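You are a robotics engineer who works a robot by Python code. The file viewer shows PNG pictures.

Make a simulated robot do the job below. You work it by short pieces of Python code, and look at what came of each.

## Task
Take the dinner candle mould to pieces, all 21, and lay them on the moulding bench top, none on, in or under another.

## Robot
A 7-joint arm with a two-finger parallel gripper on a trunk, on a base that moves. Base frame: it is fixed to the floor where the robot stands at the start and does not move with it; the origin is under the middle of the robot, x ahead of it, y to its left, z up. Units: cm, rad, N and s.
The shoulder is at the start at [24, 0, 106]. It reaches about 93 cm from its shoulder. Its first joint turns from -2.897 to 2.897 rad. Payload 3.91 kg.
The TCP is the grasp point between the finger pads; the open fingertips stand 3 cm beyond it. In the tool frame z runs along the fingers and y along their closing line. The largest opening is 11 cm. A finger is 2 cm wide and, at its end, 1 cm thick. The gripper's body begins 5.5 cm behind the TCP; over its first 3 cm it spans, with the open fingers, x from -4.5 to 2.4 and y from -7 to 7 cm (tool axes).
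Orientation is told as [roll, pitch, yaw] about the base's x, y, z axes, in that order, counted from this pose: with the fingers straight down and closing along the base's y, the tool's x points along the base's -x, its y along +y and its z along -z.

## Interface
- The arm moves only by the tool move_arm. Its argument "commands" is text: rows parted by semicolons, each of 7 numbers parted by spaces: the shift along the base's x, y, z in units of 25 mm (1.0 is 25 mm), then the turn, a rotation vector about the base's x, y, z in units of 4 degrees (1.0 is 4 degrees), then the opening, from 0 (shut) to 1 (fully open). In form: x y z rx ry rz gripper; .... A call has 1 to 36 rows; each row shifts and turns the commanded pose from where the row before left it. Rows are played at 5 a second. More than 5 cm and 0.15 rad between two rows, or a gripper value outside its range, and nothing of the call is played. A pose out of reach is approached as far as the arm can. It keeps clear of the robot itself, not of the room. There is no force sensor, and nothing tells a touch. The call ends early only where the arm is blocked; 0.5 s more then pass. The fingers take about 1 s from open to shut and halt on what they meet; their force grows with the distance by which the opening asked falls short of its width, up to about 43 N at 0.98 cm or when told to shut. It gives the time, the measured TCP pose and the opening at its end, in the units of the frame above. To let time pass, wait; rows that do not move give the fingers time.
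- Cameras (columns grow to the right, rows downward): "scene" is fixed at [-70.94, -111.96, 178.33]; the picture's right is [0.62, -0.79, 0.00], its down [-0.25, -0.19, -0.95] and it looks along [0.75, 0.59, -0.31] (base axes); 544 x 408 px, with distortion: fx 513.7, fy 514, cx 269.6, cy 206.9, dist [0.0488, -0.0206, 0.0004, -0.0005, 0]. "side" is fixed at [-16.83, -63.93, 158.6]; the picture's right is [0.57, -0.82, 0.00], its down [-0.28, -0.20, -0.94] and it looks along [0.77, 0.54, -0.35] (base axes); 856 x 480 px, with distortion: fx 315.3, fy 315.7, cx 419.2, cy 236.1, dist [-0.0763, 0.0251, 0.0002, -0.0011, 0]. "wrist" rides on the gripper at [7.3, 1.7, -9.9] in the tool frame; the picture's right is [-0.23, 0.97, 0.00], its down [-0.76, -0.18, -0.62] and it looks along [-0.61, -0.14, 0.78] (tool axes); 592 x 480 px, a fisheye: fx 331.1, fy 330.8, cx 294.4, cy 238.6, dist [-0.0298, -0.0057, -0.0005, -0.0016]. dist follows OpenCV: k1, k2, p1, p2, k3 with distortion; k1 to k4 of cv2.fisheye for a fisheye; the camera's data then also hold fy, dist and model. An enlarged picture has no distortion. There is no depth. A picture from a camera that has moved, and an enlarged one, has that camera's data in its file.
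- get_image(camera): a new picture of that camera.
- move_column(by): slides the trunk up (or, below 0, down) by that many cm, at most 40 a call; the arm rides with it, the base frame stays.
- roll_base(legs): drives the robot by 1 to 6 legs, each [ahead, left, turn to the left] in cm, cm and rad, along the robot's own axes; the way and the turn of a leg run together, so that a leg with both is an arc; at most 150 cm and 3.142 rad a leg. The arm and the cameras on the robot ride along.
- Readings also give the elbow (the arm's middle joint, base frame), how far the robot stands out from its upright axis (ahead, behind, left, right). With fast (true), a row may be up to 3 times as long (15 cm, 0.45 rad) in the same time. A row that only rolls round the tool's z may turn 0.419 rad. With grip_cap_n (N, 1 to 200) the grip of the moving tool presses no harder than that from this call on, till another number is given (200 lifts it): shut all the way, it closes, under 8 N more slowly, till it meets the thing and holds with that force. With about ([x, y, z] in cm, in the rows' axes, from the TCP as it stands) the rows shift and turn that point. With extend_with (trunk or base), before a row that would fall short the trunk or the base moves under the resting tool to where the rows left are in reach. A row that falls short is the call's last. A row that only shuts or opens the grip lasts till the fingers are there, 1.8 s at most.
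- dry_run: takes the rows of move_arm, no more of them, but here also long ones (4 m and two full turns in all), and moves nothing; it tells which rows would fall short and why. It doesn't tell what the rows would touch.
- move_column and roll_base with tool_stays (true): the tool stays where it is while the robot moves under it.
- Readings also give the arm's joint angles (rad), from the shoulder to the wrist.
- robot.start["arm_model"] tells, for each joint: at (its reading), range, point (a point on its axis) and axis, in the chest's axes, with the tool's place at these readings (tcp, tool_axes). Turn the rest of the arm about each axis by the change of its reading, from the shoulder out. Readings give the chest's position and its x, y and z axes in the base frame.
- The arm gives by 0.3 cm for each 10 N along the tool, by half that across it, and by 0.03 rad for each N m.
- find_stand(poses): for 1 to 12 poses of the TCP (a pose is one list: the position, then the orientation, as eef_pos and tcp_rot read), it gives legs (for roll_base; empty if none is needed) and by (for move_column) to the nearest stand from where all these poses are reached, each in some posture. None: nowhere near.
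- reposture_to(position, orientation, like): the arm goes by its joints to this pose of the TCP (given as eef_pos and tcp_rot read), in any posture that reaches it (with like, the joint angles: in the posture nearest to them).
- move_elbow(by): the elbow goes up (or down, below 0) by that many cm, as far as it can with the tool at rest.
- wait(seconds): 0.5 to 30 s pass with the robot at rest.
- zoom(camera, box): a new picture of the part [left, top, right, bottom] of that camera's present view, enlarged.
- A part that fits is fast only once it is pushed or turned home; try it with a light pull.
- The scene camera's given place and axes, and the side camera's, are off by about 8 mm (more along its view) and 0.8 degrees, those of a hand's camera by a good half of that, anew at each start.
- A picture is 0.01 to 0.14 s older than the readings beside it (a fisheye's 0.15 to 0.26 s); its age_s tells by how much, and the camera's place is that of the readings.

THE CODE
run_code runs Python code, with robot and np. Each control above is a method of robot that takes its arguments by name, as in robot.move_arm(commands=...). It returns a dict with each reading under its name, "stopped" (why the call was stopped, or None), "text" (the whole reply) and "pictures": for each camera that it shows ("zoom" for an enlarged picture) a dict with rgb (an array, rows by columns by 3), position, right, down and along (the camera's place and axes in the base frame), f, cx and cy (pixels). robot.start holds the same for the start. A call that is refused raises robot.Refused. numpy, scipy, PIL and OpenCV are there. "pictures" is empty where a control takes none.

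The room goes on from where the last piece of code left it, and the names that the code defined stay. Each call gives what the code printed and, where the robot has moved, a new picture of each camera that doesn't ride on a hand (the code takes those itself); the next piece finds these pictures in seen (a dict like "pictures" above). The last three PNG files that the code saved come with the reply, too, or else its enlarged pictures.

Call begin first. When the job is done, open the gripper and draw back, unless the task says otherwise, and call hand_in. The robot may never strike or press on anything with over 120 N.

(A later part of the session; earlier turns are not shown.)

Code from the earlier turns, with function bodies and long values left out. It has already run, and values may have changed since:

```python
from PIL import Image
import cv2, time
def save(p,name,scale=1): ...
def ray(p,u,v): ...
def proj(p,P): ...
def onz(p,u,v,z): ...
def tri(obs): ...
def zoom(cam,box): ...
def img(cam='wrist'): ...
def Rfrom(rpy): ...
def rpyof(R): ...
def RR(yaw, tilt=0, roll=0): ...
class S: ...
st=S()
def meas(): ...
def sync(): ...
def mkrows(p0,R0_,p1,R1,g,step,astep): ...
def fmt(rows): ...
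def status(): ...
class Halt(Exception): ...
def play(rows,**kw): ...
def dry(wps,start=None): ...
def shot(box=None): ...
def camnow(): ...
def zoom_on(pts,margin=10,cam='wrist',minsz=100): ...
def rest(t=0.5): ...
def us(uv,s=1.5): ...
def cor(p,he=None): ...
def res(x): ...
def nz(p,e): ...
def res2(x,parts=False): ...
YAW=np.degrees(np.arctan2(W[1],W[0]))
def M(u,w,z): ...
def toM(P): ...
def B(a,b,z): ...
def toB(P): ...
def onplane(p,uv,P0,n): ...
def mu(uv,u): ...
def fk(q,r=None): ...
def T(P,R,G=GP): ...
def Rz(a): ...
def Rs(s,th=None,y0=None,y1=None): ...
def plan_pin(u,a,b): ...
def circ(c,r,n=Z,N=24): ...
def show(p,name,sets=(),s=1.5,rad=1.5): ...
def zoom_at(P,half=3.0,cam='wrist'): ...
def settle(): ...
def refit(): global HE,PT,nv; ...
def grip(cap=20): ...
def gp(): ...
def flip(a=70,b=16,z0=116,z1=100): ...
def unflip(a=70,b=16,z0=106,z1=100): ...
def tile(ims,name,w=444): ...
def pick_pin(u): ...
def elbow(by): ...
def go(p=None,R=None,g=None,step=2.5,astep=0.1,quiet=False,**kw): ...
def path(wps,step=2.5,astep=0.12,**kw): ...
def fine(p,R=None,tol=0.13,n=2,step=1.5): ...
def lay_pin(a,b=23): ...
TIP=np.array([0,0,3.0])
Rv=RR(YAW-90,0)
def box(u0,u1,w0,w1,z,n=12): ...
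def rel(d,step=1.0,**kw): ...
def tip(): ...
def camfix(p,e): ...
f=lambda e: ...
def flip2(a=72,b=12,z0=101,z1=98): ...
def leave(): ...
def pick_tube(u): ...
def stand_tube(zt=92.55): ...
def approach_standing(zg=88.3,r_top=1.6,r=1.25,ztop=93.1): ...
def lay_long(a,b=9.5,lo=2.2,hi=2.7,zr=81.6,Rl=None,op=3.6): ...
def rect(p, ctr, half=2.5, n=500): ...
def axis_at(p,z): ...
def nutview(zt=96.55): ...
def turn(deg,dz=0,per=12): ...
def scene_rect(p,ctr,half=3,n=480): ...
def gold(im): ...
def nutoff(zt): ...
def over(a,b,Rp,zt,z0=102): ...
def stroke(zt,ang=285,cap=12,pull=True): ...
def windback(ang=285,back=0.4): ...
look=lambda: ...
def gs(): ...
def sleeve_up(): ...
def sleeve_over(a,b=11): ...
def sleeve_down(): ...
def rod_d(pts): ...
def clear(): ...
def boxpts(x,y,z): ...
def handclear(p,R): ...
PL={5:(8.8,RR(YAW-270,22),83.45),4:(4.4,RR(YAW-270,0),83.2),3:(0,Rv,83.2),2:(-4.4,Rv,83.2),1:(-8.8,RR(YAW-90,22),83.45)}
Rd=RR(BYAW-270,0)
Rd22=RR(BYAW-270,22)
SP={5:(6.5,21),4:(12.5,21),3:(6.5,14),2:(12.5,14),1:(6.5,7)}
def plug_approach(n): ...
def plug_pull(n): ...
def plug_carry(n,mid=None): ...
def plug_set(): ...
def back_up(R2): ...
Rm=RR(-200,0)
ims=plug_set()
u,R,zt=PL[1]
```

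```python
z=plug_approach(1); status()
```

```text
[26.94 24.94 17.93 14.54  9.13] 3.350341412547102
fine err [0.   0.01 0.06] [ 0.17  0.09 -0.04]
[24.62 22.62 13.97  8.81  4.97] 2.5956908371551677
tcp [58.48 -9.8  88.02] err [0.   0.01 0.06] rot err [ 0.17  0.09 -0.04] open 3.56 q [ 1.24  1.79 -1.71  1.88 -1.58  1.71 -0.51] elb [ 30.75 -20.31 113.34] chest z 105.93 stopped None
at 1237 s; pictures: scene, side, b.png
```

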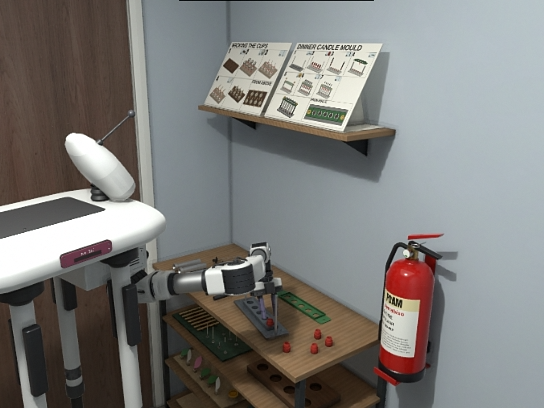

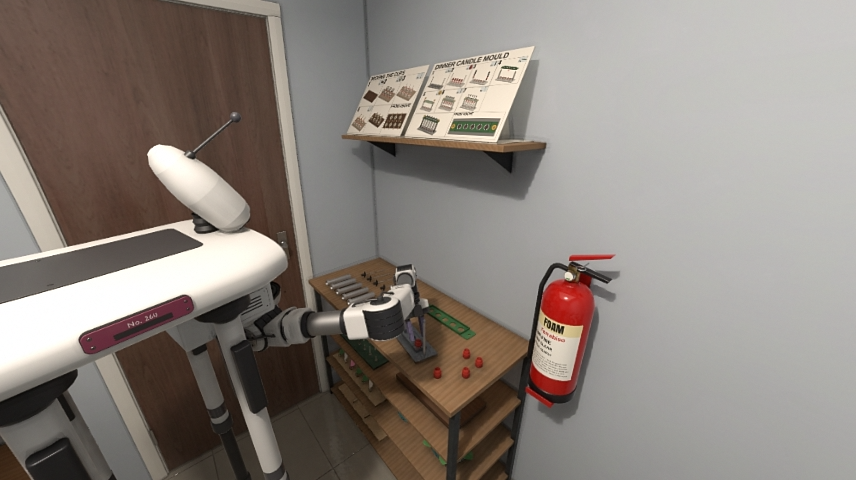

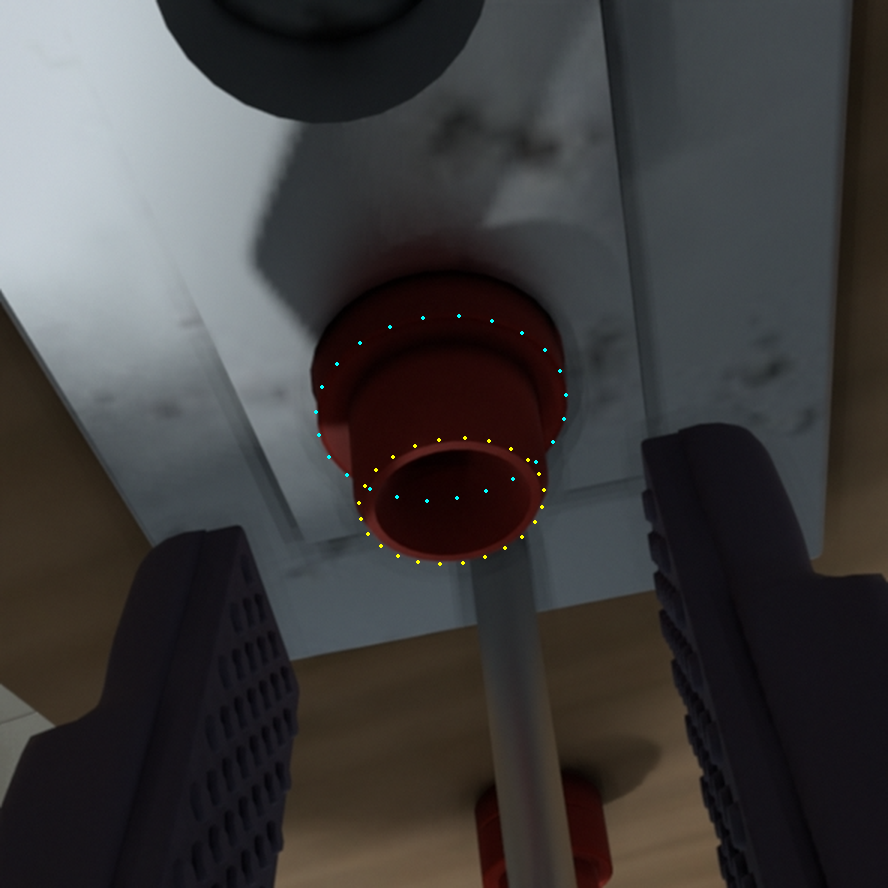

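```python
ims=plug_pull(1)
plug_carry(1,mid=RR(-200,22)); ims.append(zoom_at(tip(),5,'scene')); print(st.gz,toB(tip())); tile(ims,'a.png',480)
```

```text
fine err [-0.02  0.05 -0.05] [-0.04 -0.22 -0.12]
opening 1.89
pull [0.18 0.18 0.69] 1.89
[-8.73  0.25 87.1 ] 1.89
tcp [ 49.39 -30.21  94.81] err [-0.07 -0.16  0.03] rot err [-0.09 -0.36  0.16] open 1.89 q [ 1.71  1.9  -1.75  1.42 -0.84  1.48  1.45] elb [ 14.67 -22.5  116.96] chest z 106.07 stopped None
[38.74 38.7  33.69 24.77 18.16] 14.22828395870343
[37.99 37.59 31.93 21.6  15.96] 13.516651767728481
fine err [-0.1   0.13  0.01] [ 0.22 -0.06  0.19]
[37.39 36.75 30.91 20.34 15.42] 1.89
83.40642032001543 [ 6.61  6.86 82.77]
at 1260 s; pictures: scene, side, a.png
```

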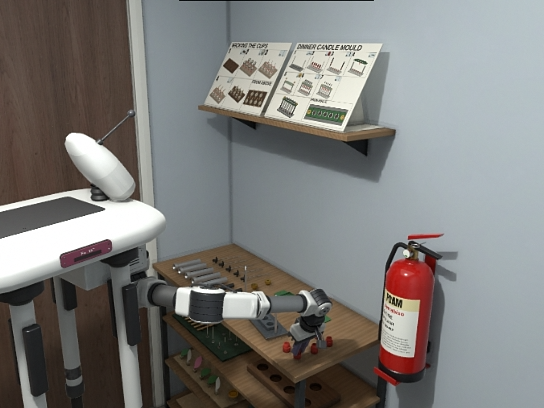

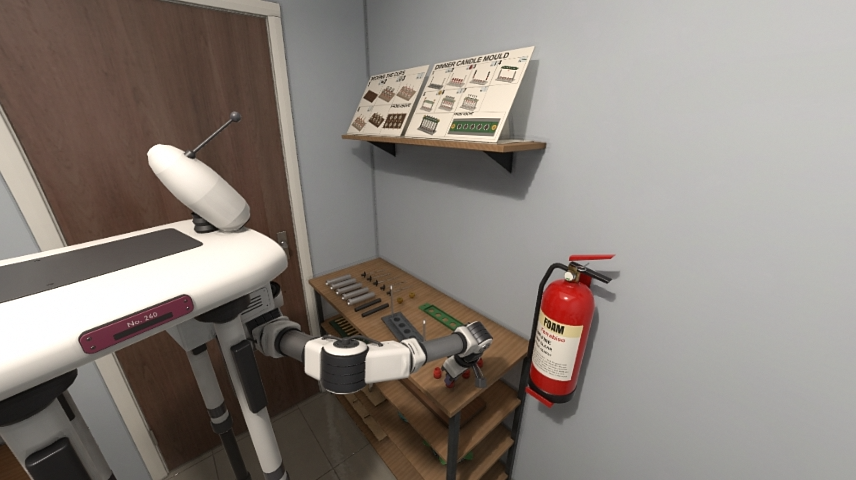

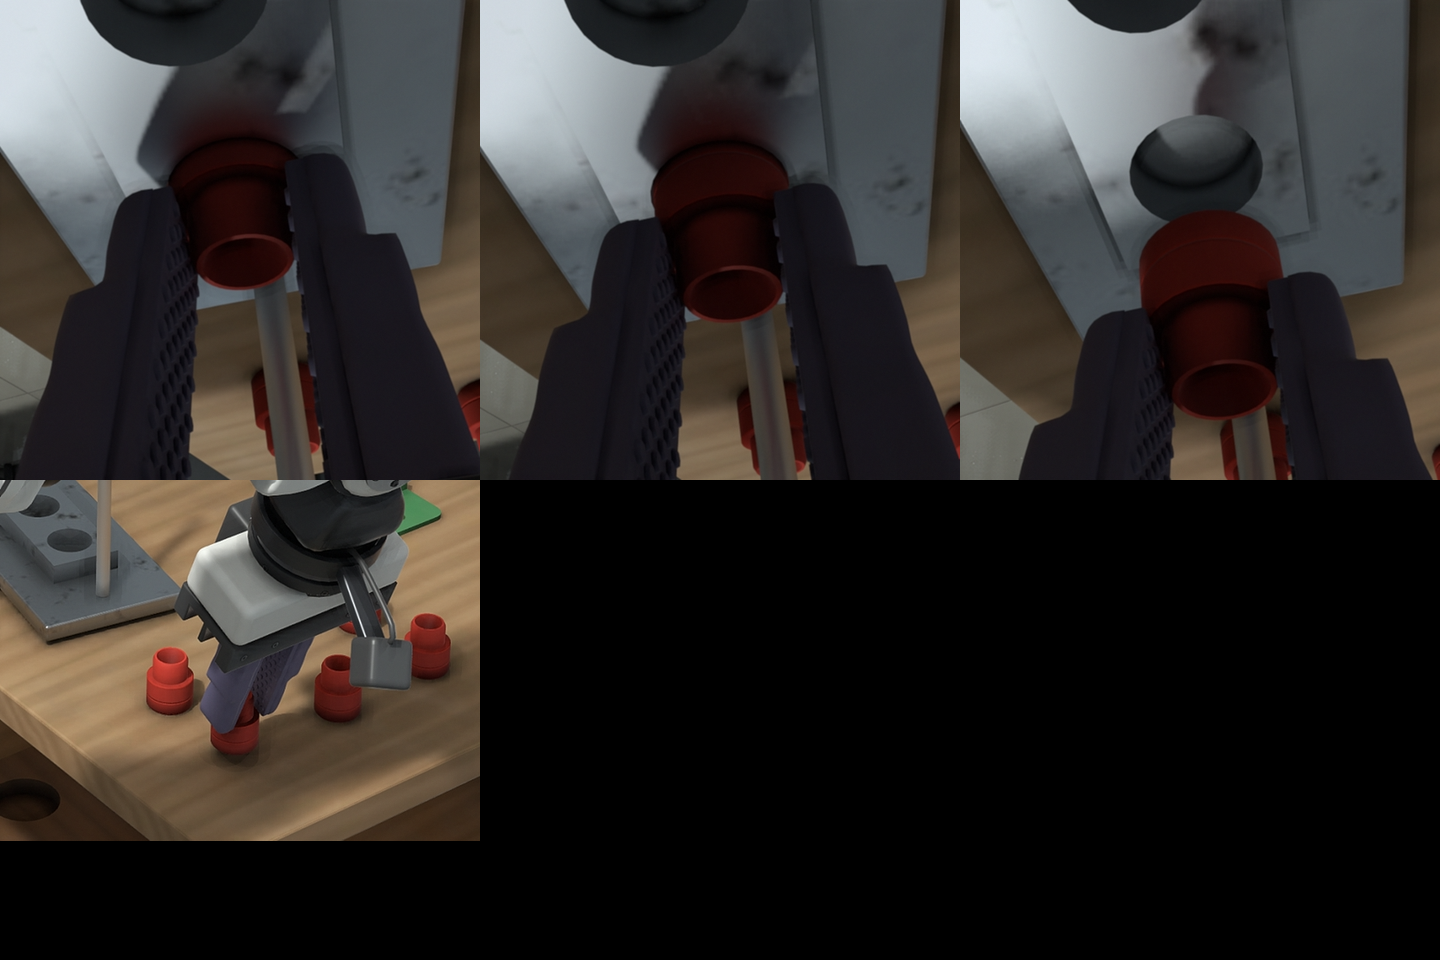

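```python
st.zr+=0.08
ims=plug_set()
path([(T(B(6.5,7,94),Rd22,TIP),Rd22),(T(B(9,8,104),Rd,TIP),Rd)])
go(g=1,quiet=True)
path([(np.array([50,-8,112.]),Rm),(np.array([48,10,116.]),RR(-110,0)),(np.array([48,22,120.]),RR(-15,0))],step=3)
rest(3)
c=shot(); im=Image.fromarray(c['rgb']).rotate(180).resize((1184,960),Image.LANCZOS); im.save('a.png')
save(zoom('scene',[160,235,350,385]),'b.png',2); save(zoom('side',[305,250,535,420]),'c.png',1.5); status()
```

```text
release [ 6.61  6.78 82.11]
tcp [ 51.38 -26.91 107.01] err [ 0.   -0.1   0.01] rot err [-0.21  0.12 -0.21] open 3.19 q [ 1.67  1.96 -1.4   1.54 -1.19  1.74  1.78] elb [ 16.42 -21.52 120.19] chest z 105.93 stopped None
tcp [ 47.75  22.17 119.98] err [-0.25  0.17 -0.02] rot err [0.   0.   0.56] open 10.98 q [ 0.79  2.   -0.87  1.88 -0.88  2.02 -1.47] elb [ 40.33  -8.43 122.95] chest z 105.87 stopped None
tcp [ 47.77  22.21 120.  ] err [-0.23  0.21  0.  ] rot err [-0.01 -0.06  0.39] open 10.98 q [ 0.79  2.   -0.87  1.88 -0.88  2.01 -1.47] elb [ 40.33  -8.43 122.95] chest z 105.87 stopped None
at 1280 s; pictures: scene, side, a.png, b.png, c.png
```

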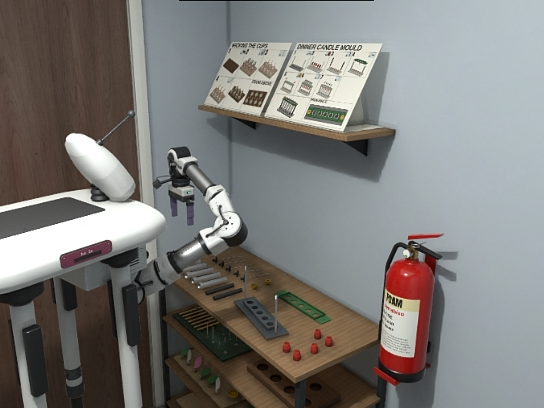

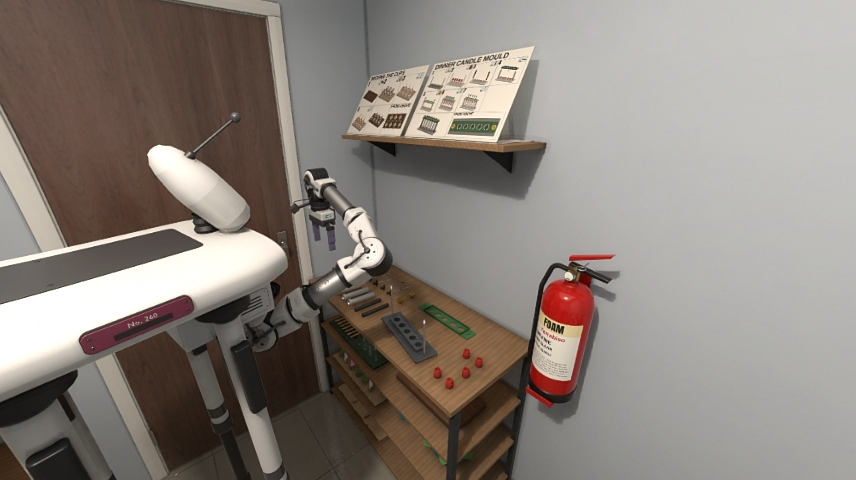

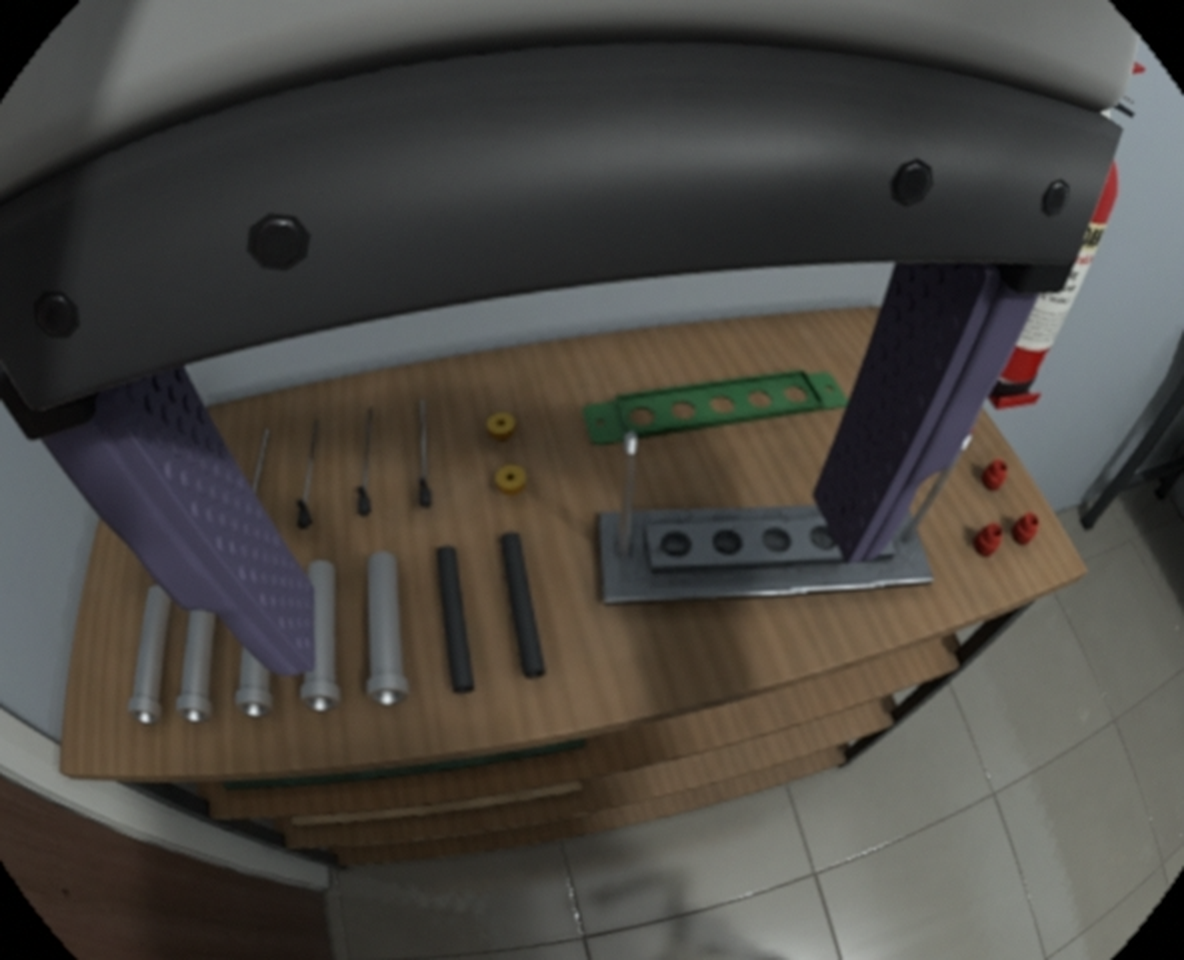

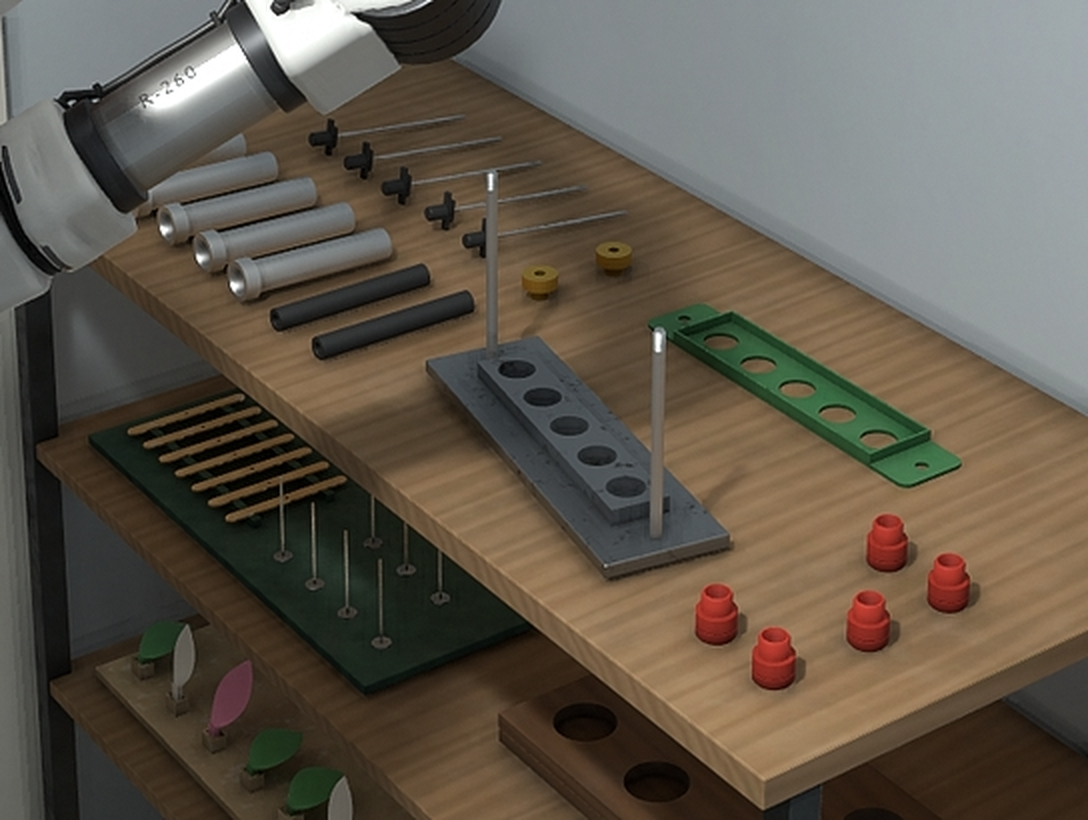

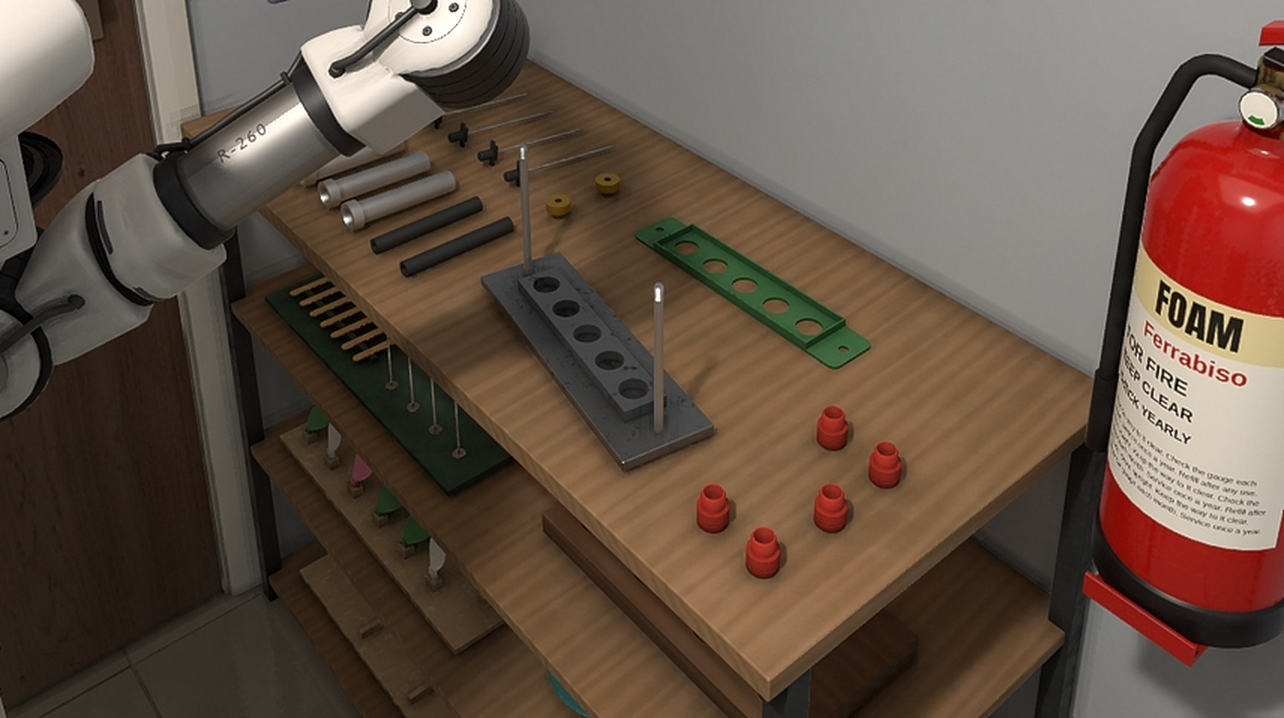

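```python
bx=[160,235,350,385]
a=zoom('scene',bx)['rgb']; wa=img('wrist')['rgb']; rest(15); b=zoom('scene',bx)['rgb']; wb=img('wrist')['rgb']
for x,y in((a,b),(wa,wb)):
    x=cv2.GaussianBlur(x,(5,5),0).astype(float); y=cv2.GaussianBlur(y,(5,5),0).astype(float); y*=x.mean((0,1))/y.mean((0,1))
    d=np.abs(x-y).max(2); print(d.max(),(d>20).sum())
save(b,'a.png',2); print(st.r['opening'],st.r['eef_pos'])
```

```text
4.002565883585703 0
5.1777782937639 0
10.98 [47.77, 22.21, 120.0]
at 1295 s; pictures: scene, side, a.png
```

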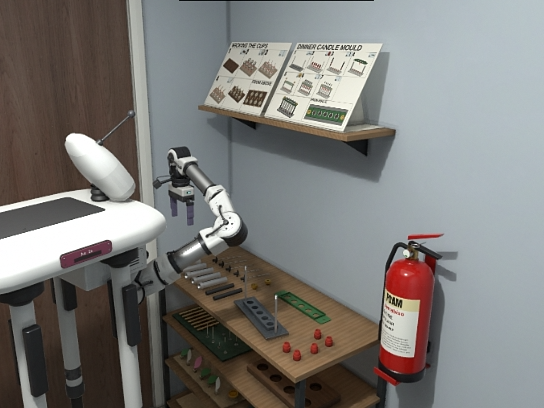

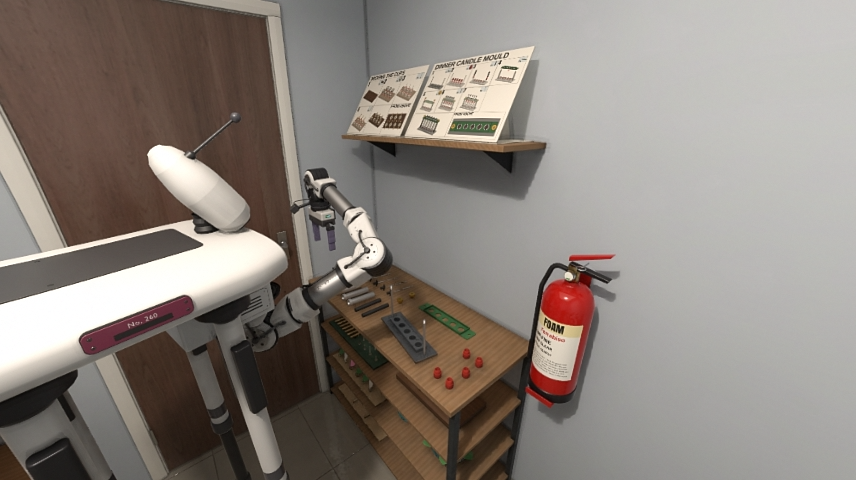

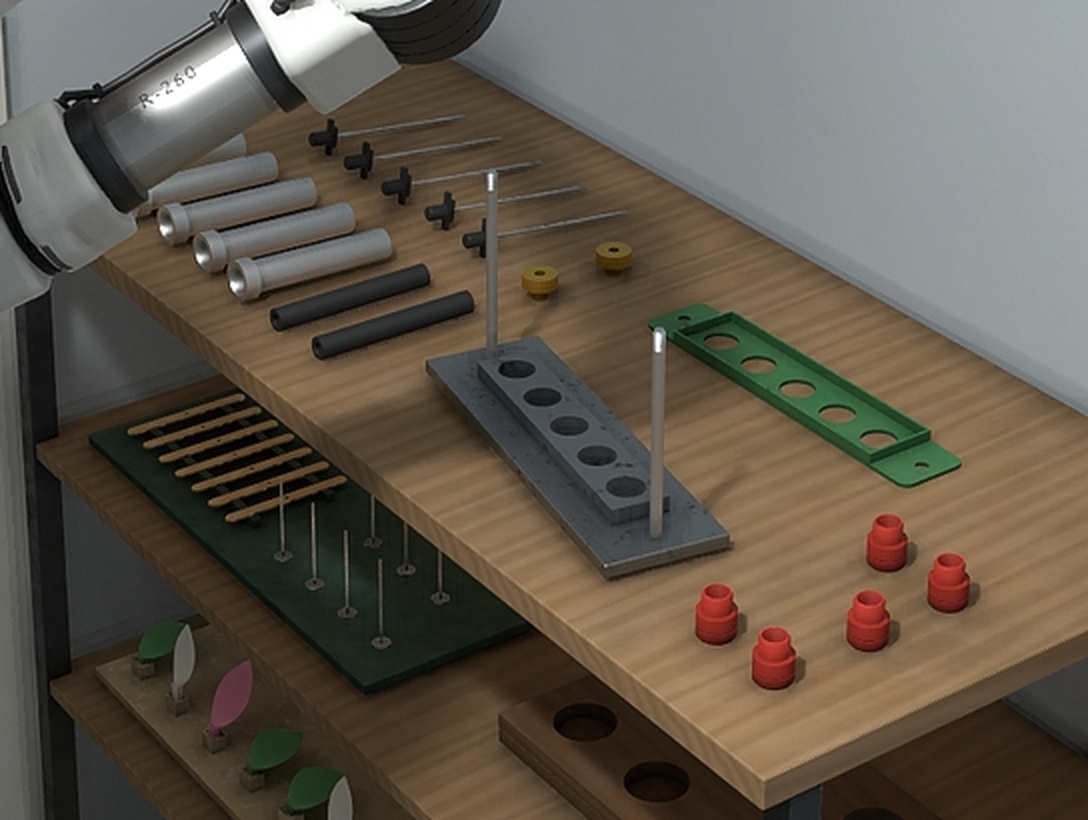

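Request:
hand_in()

```text
Handed in.
```

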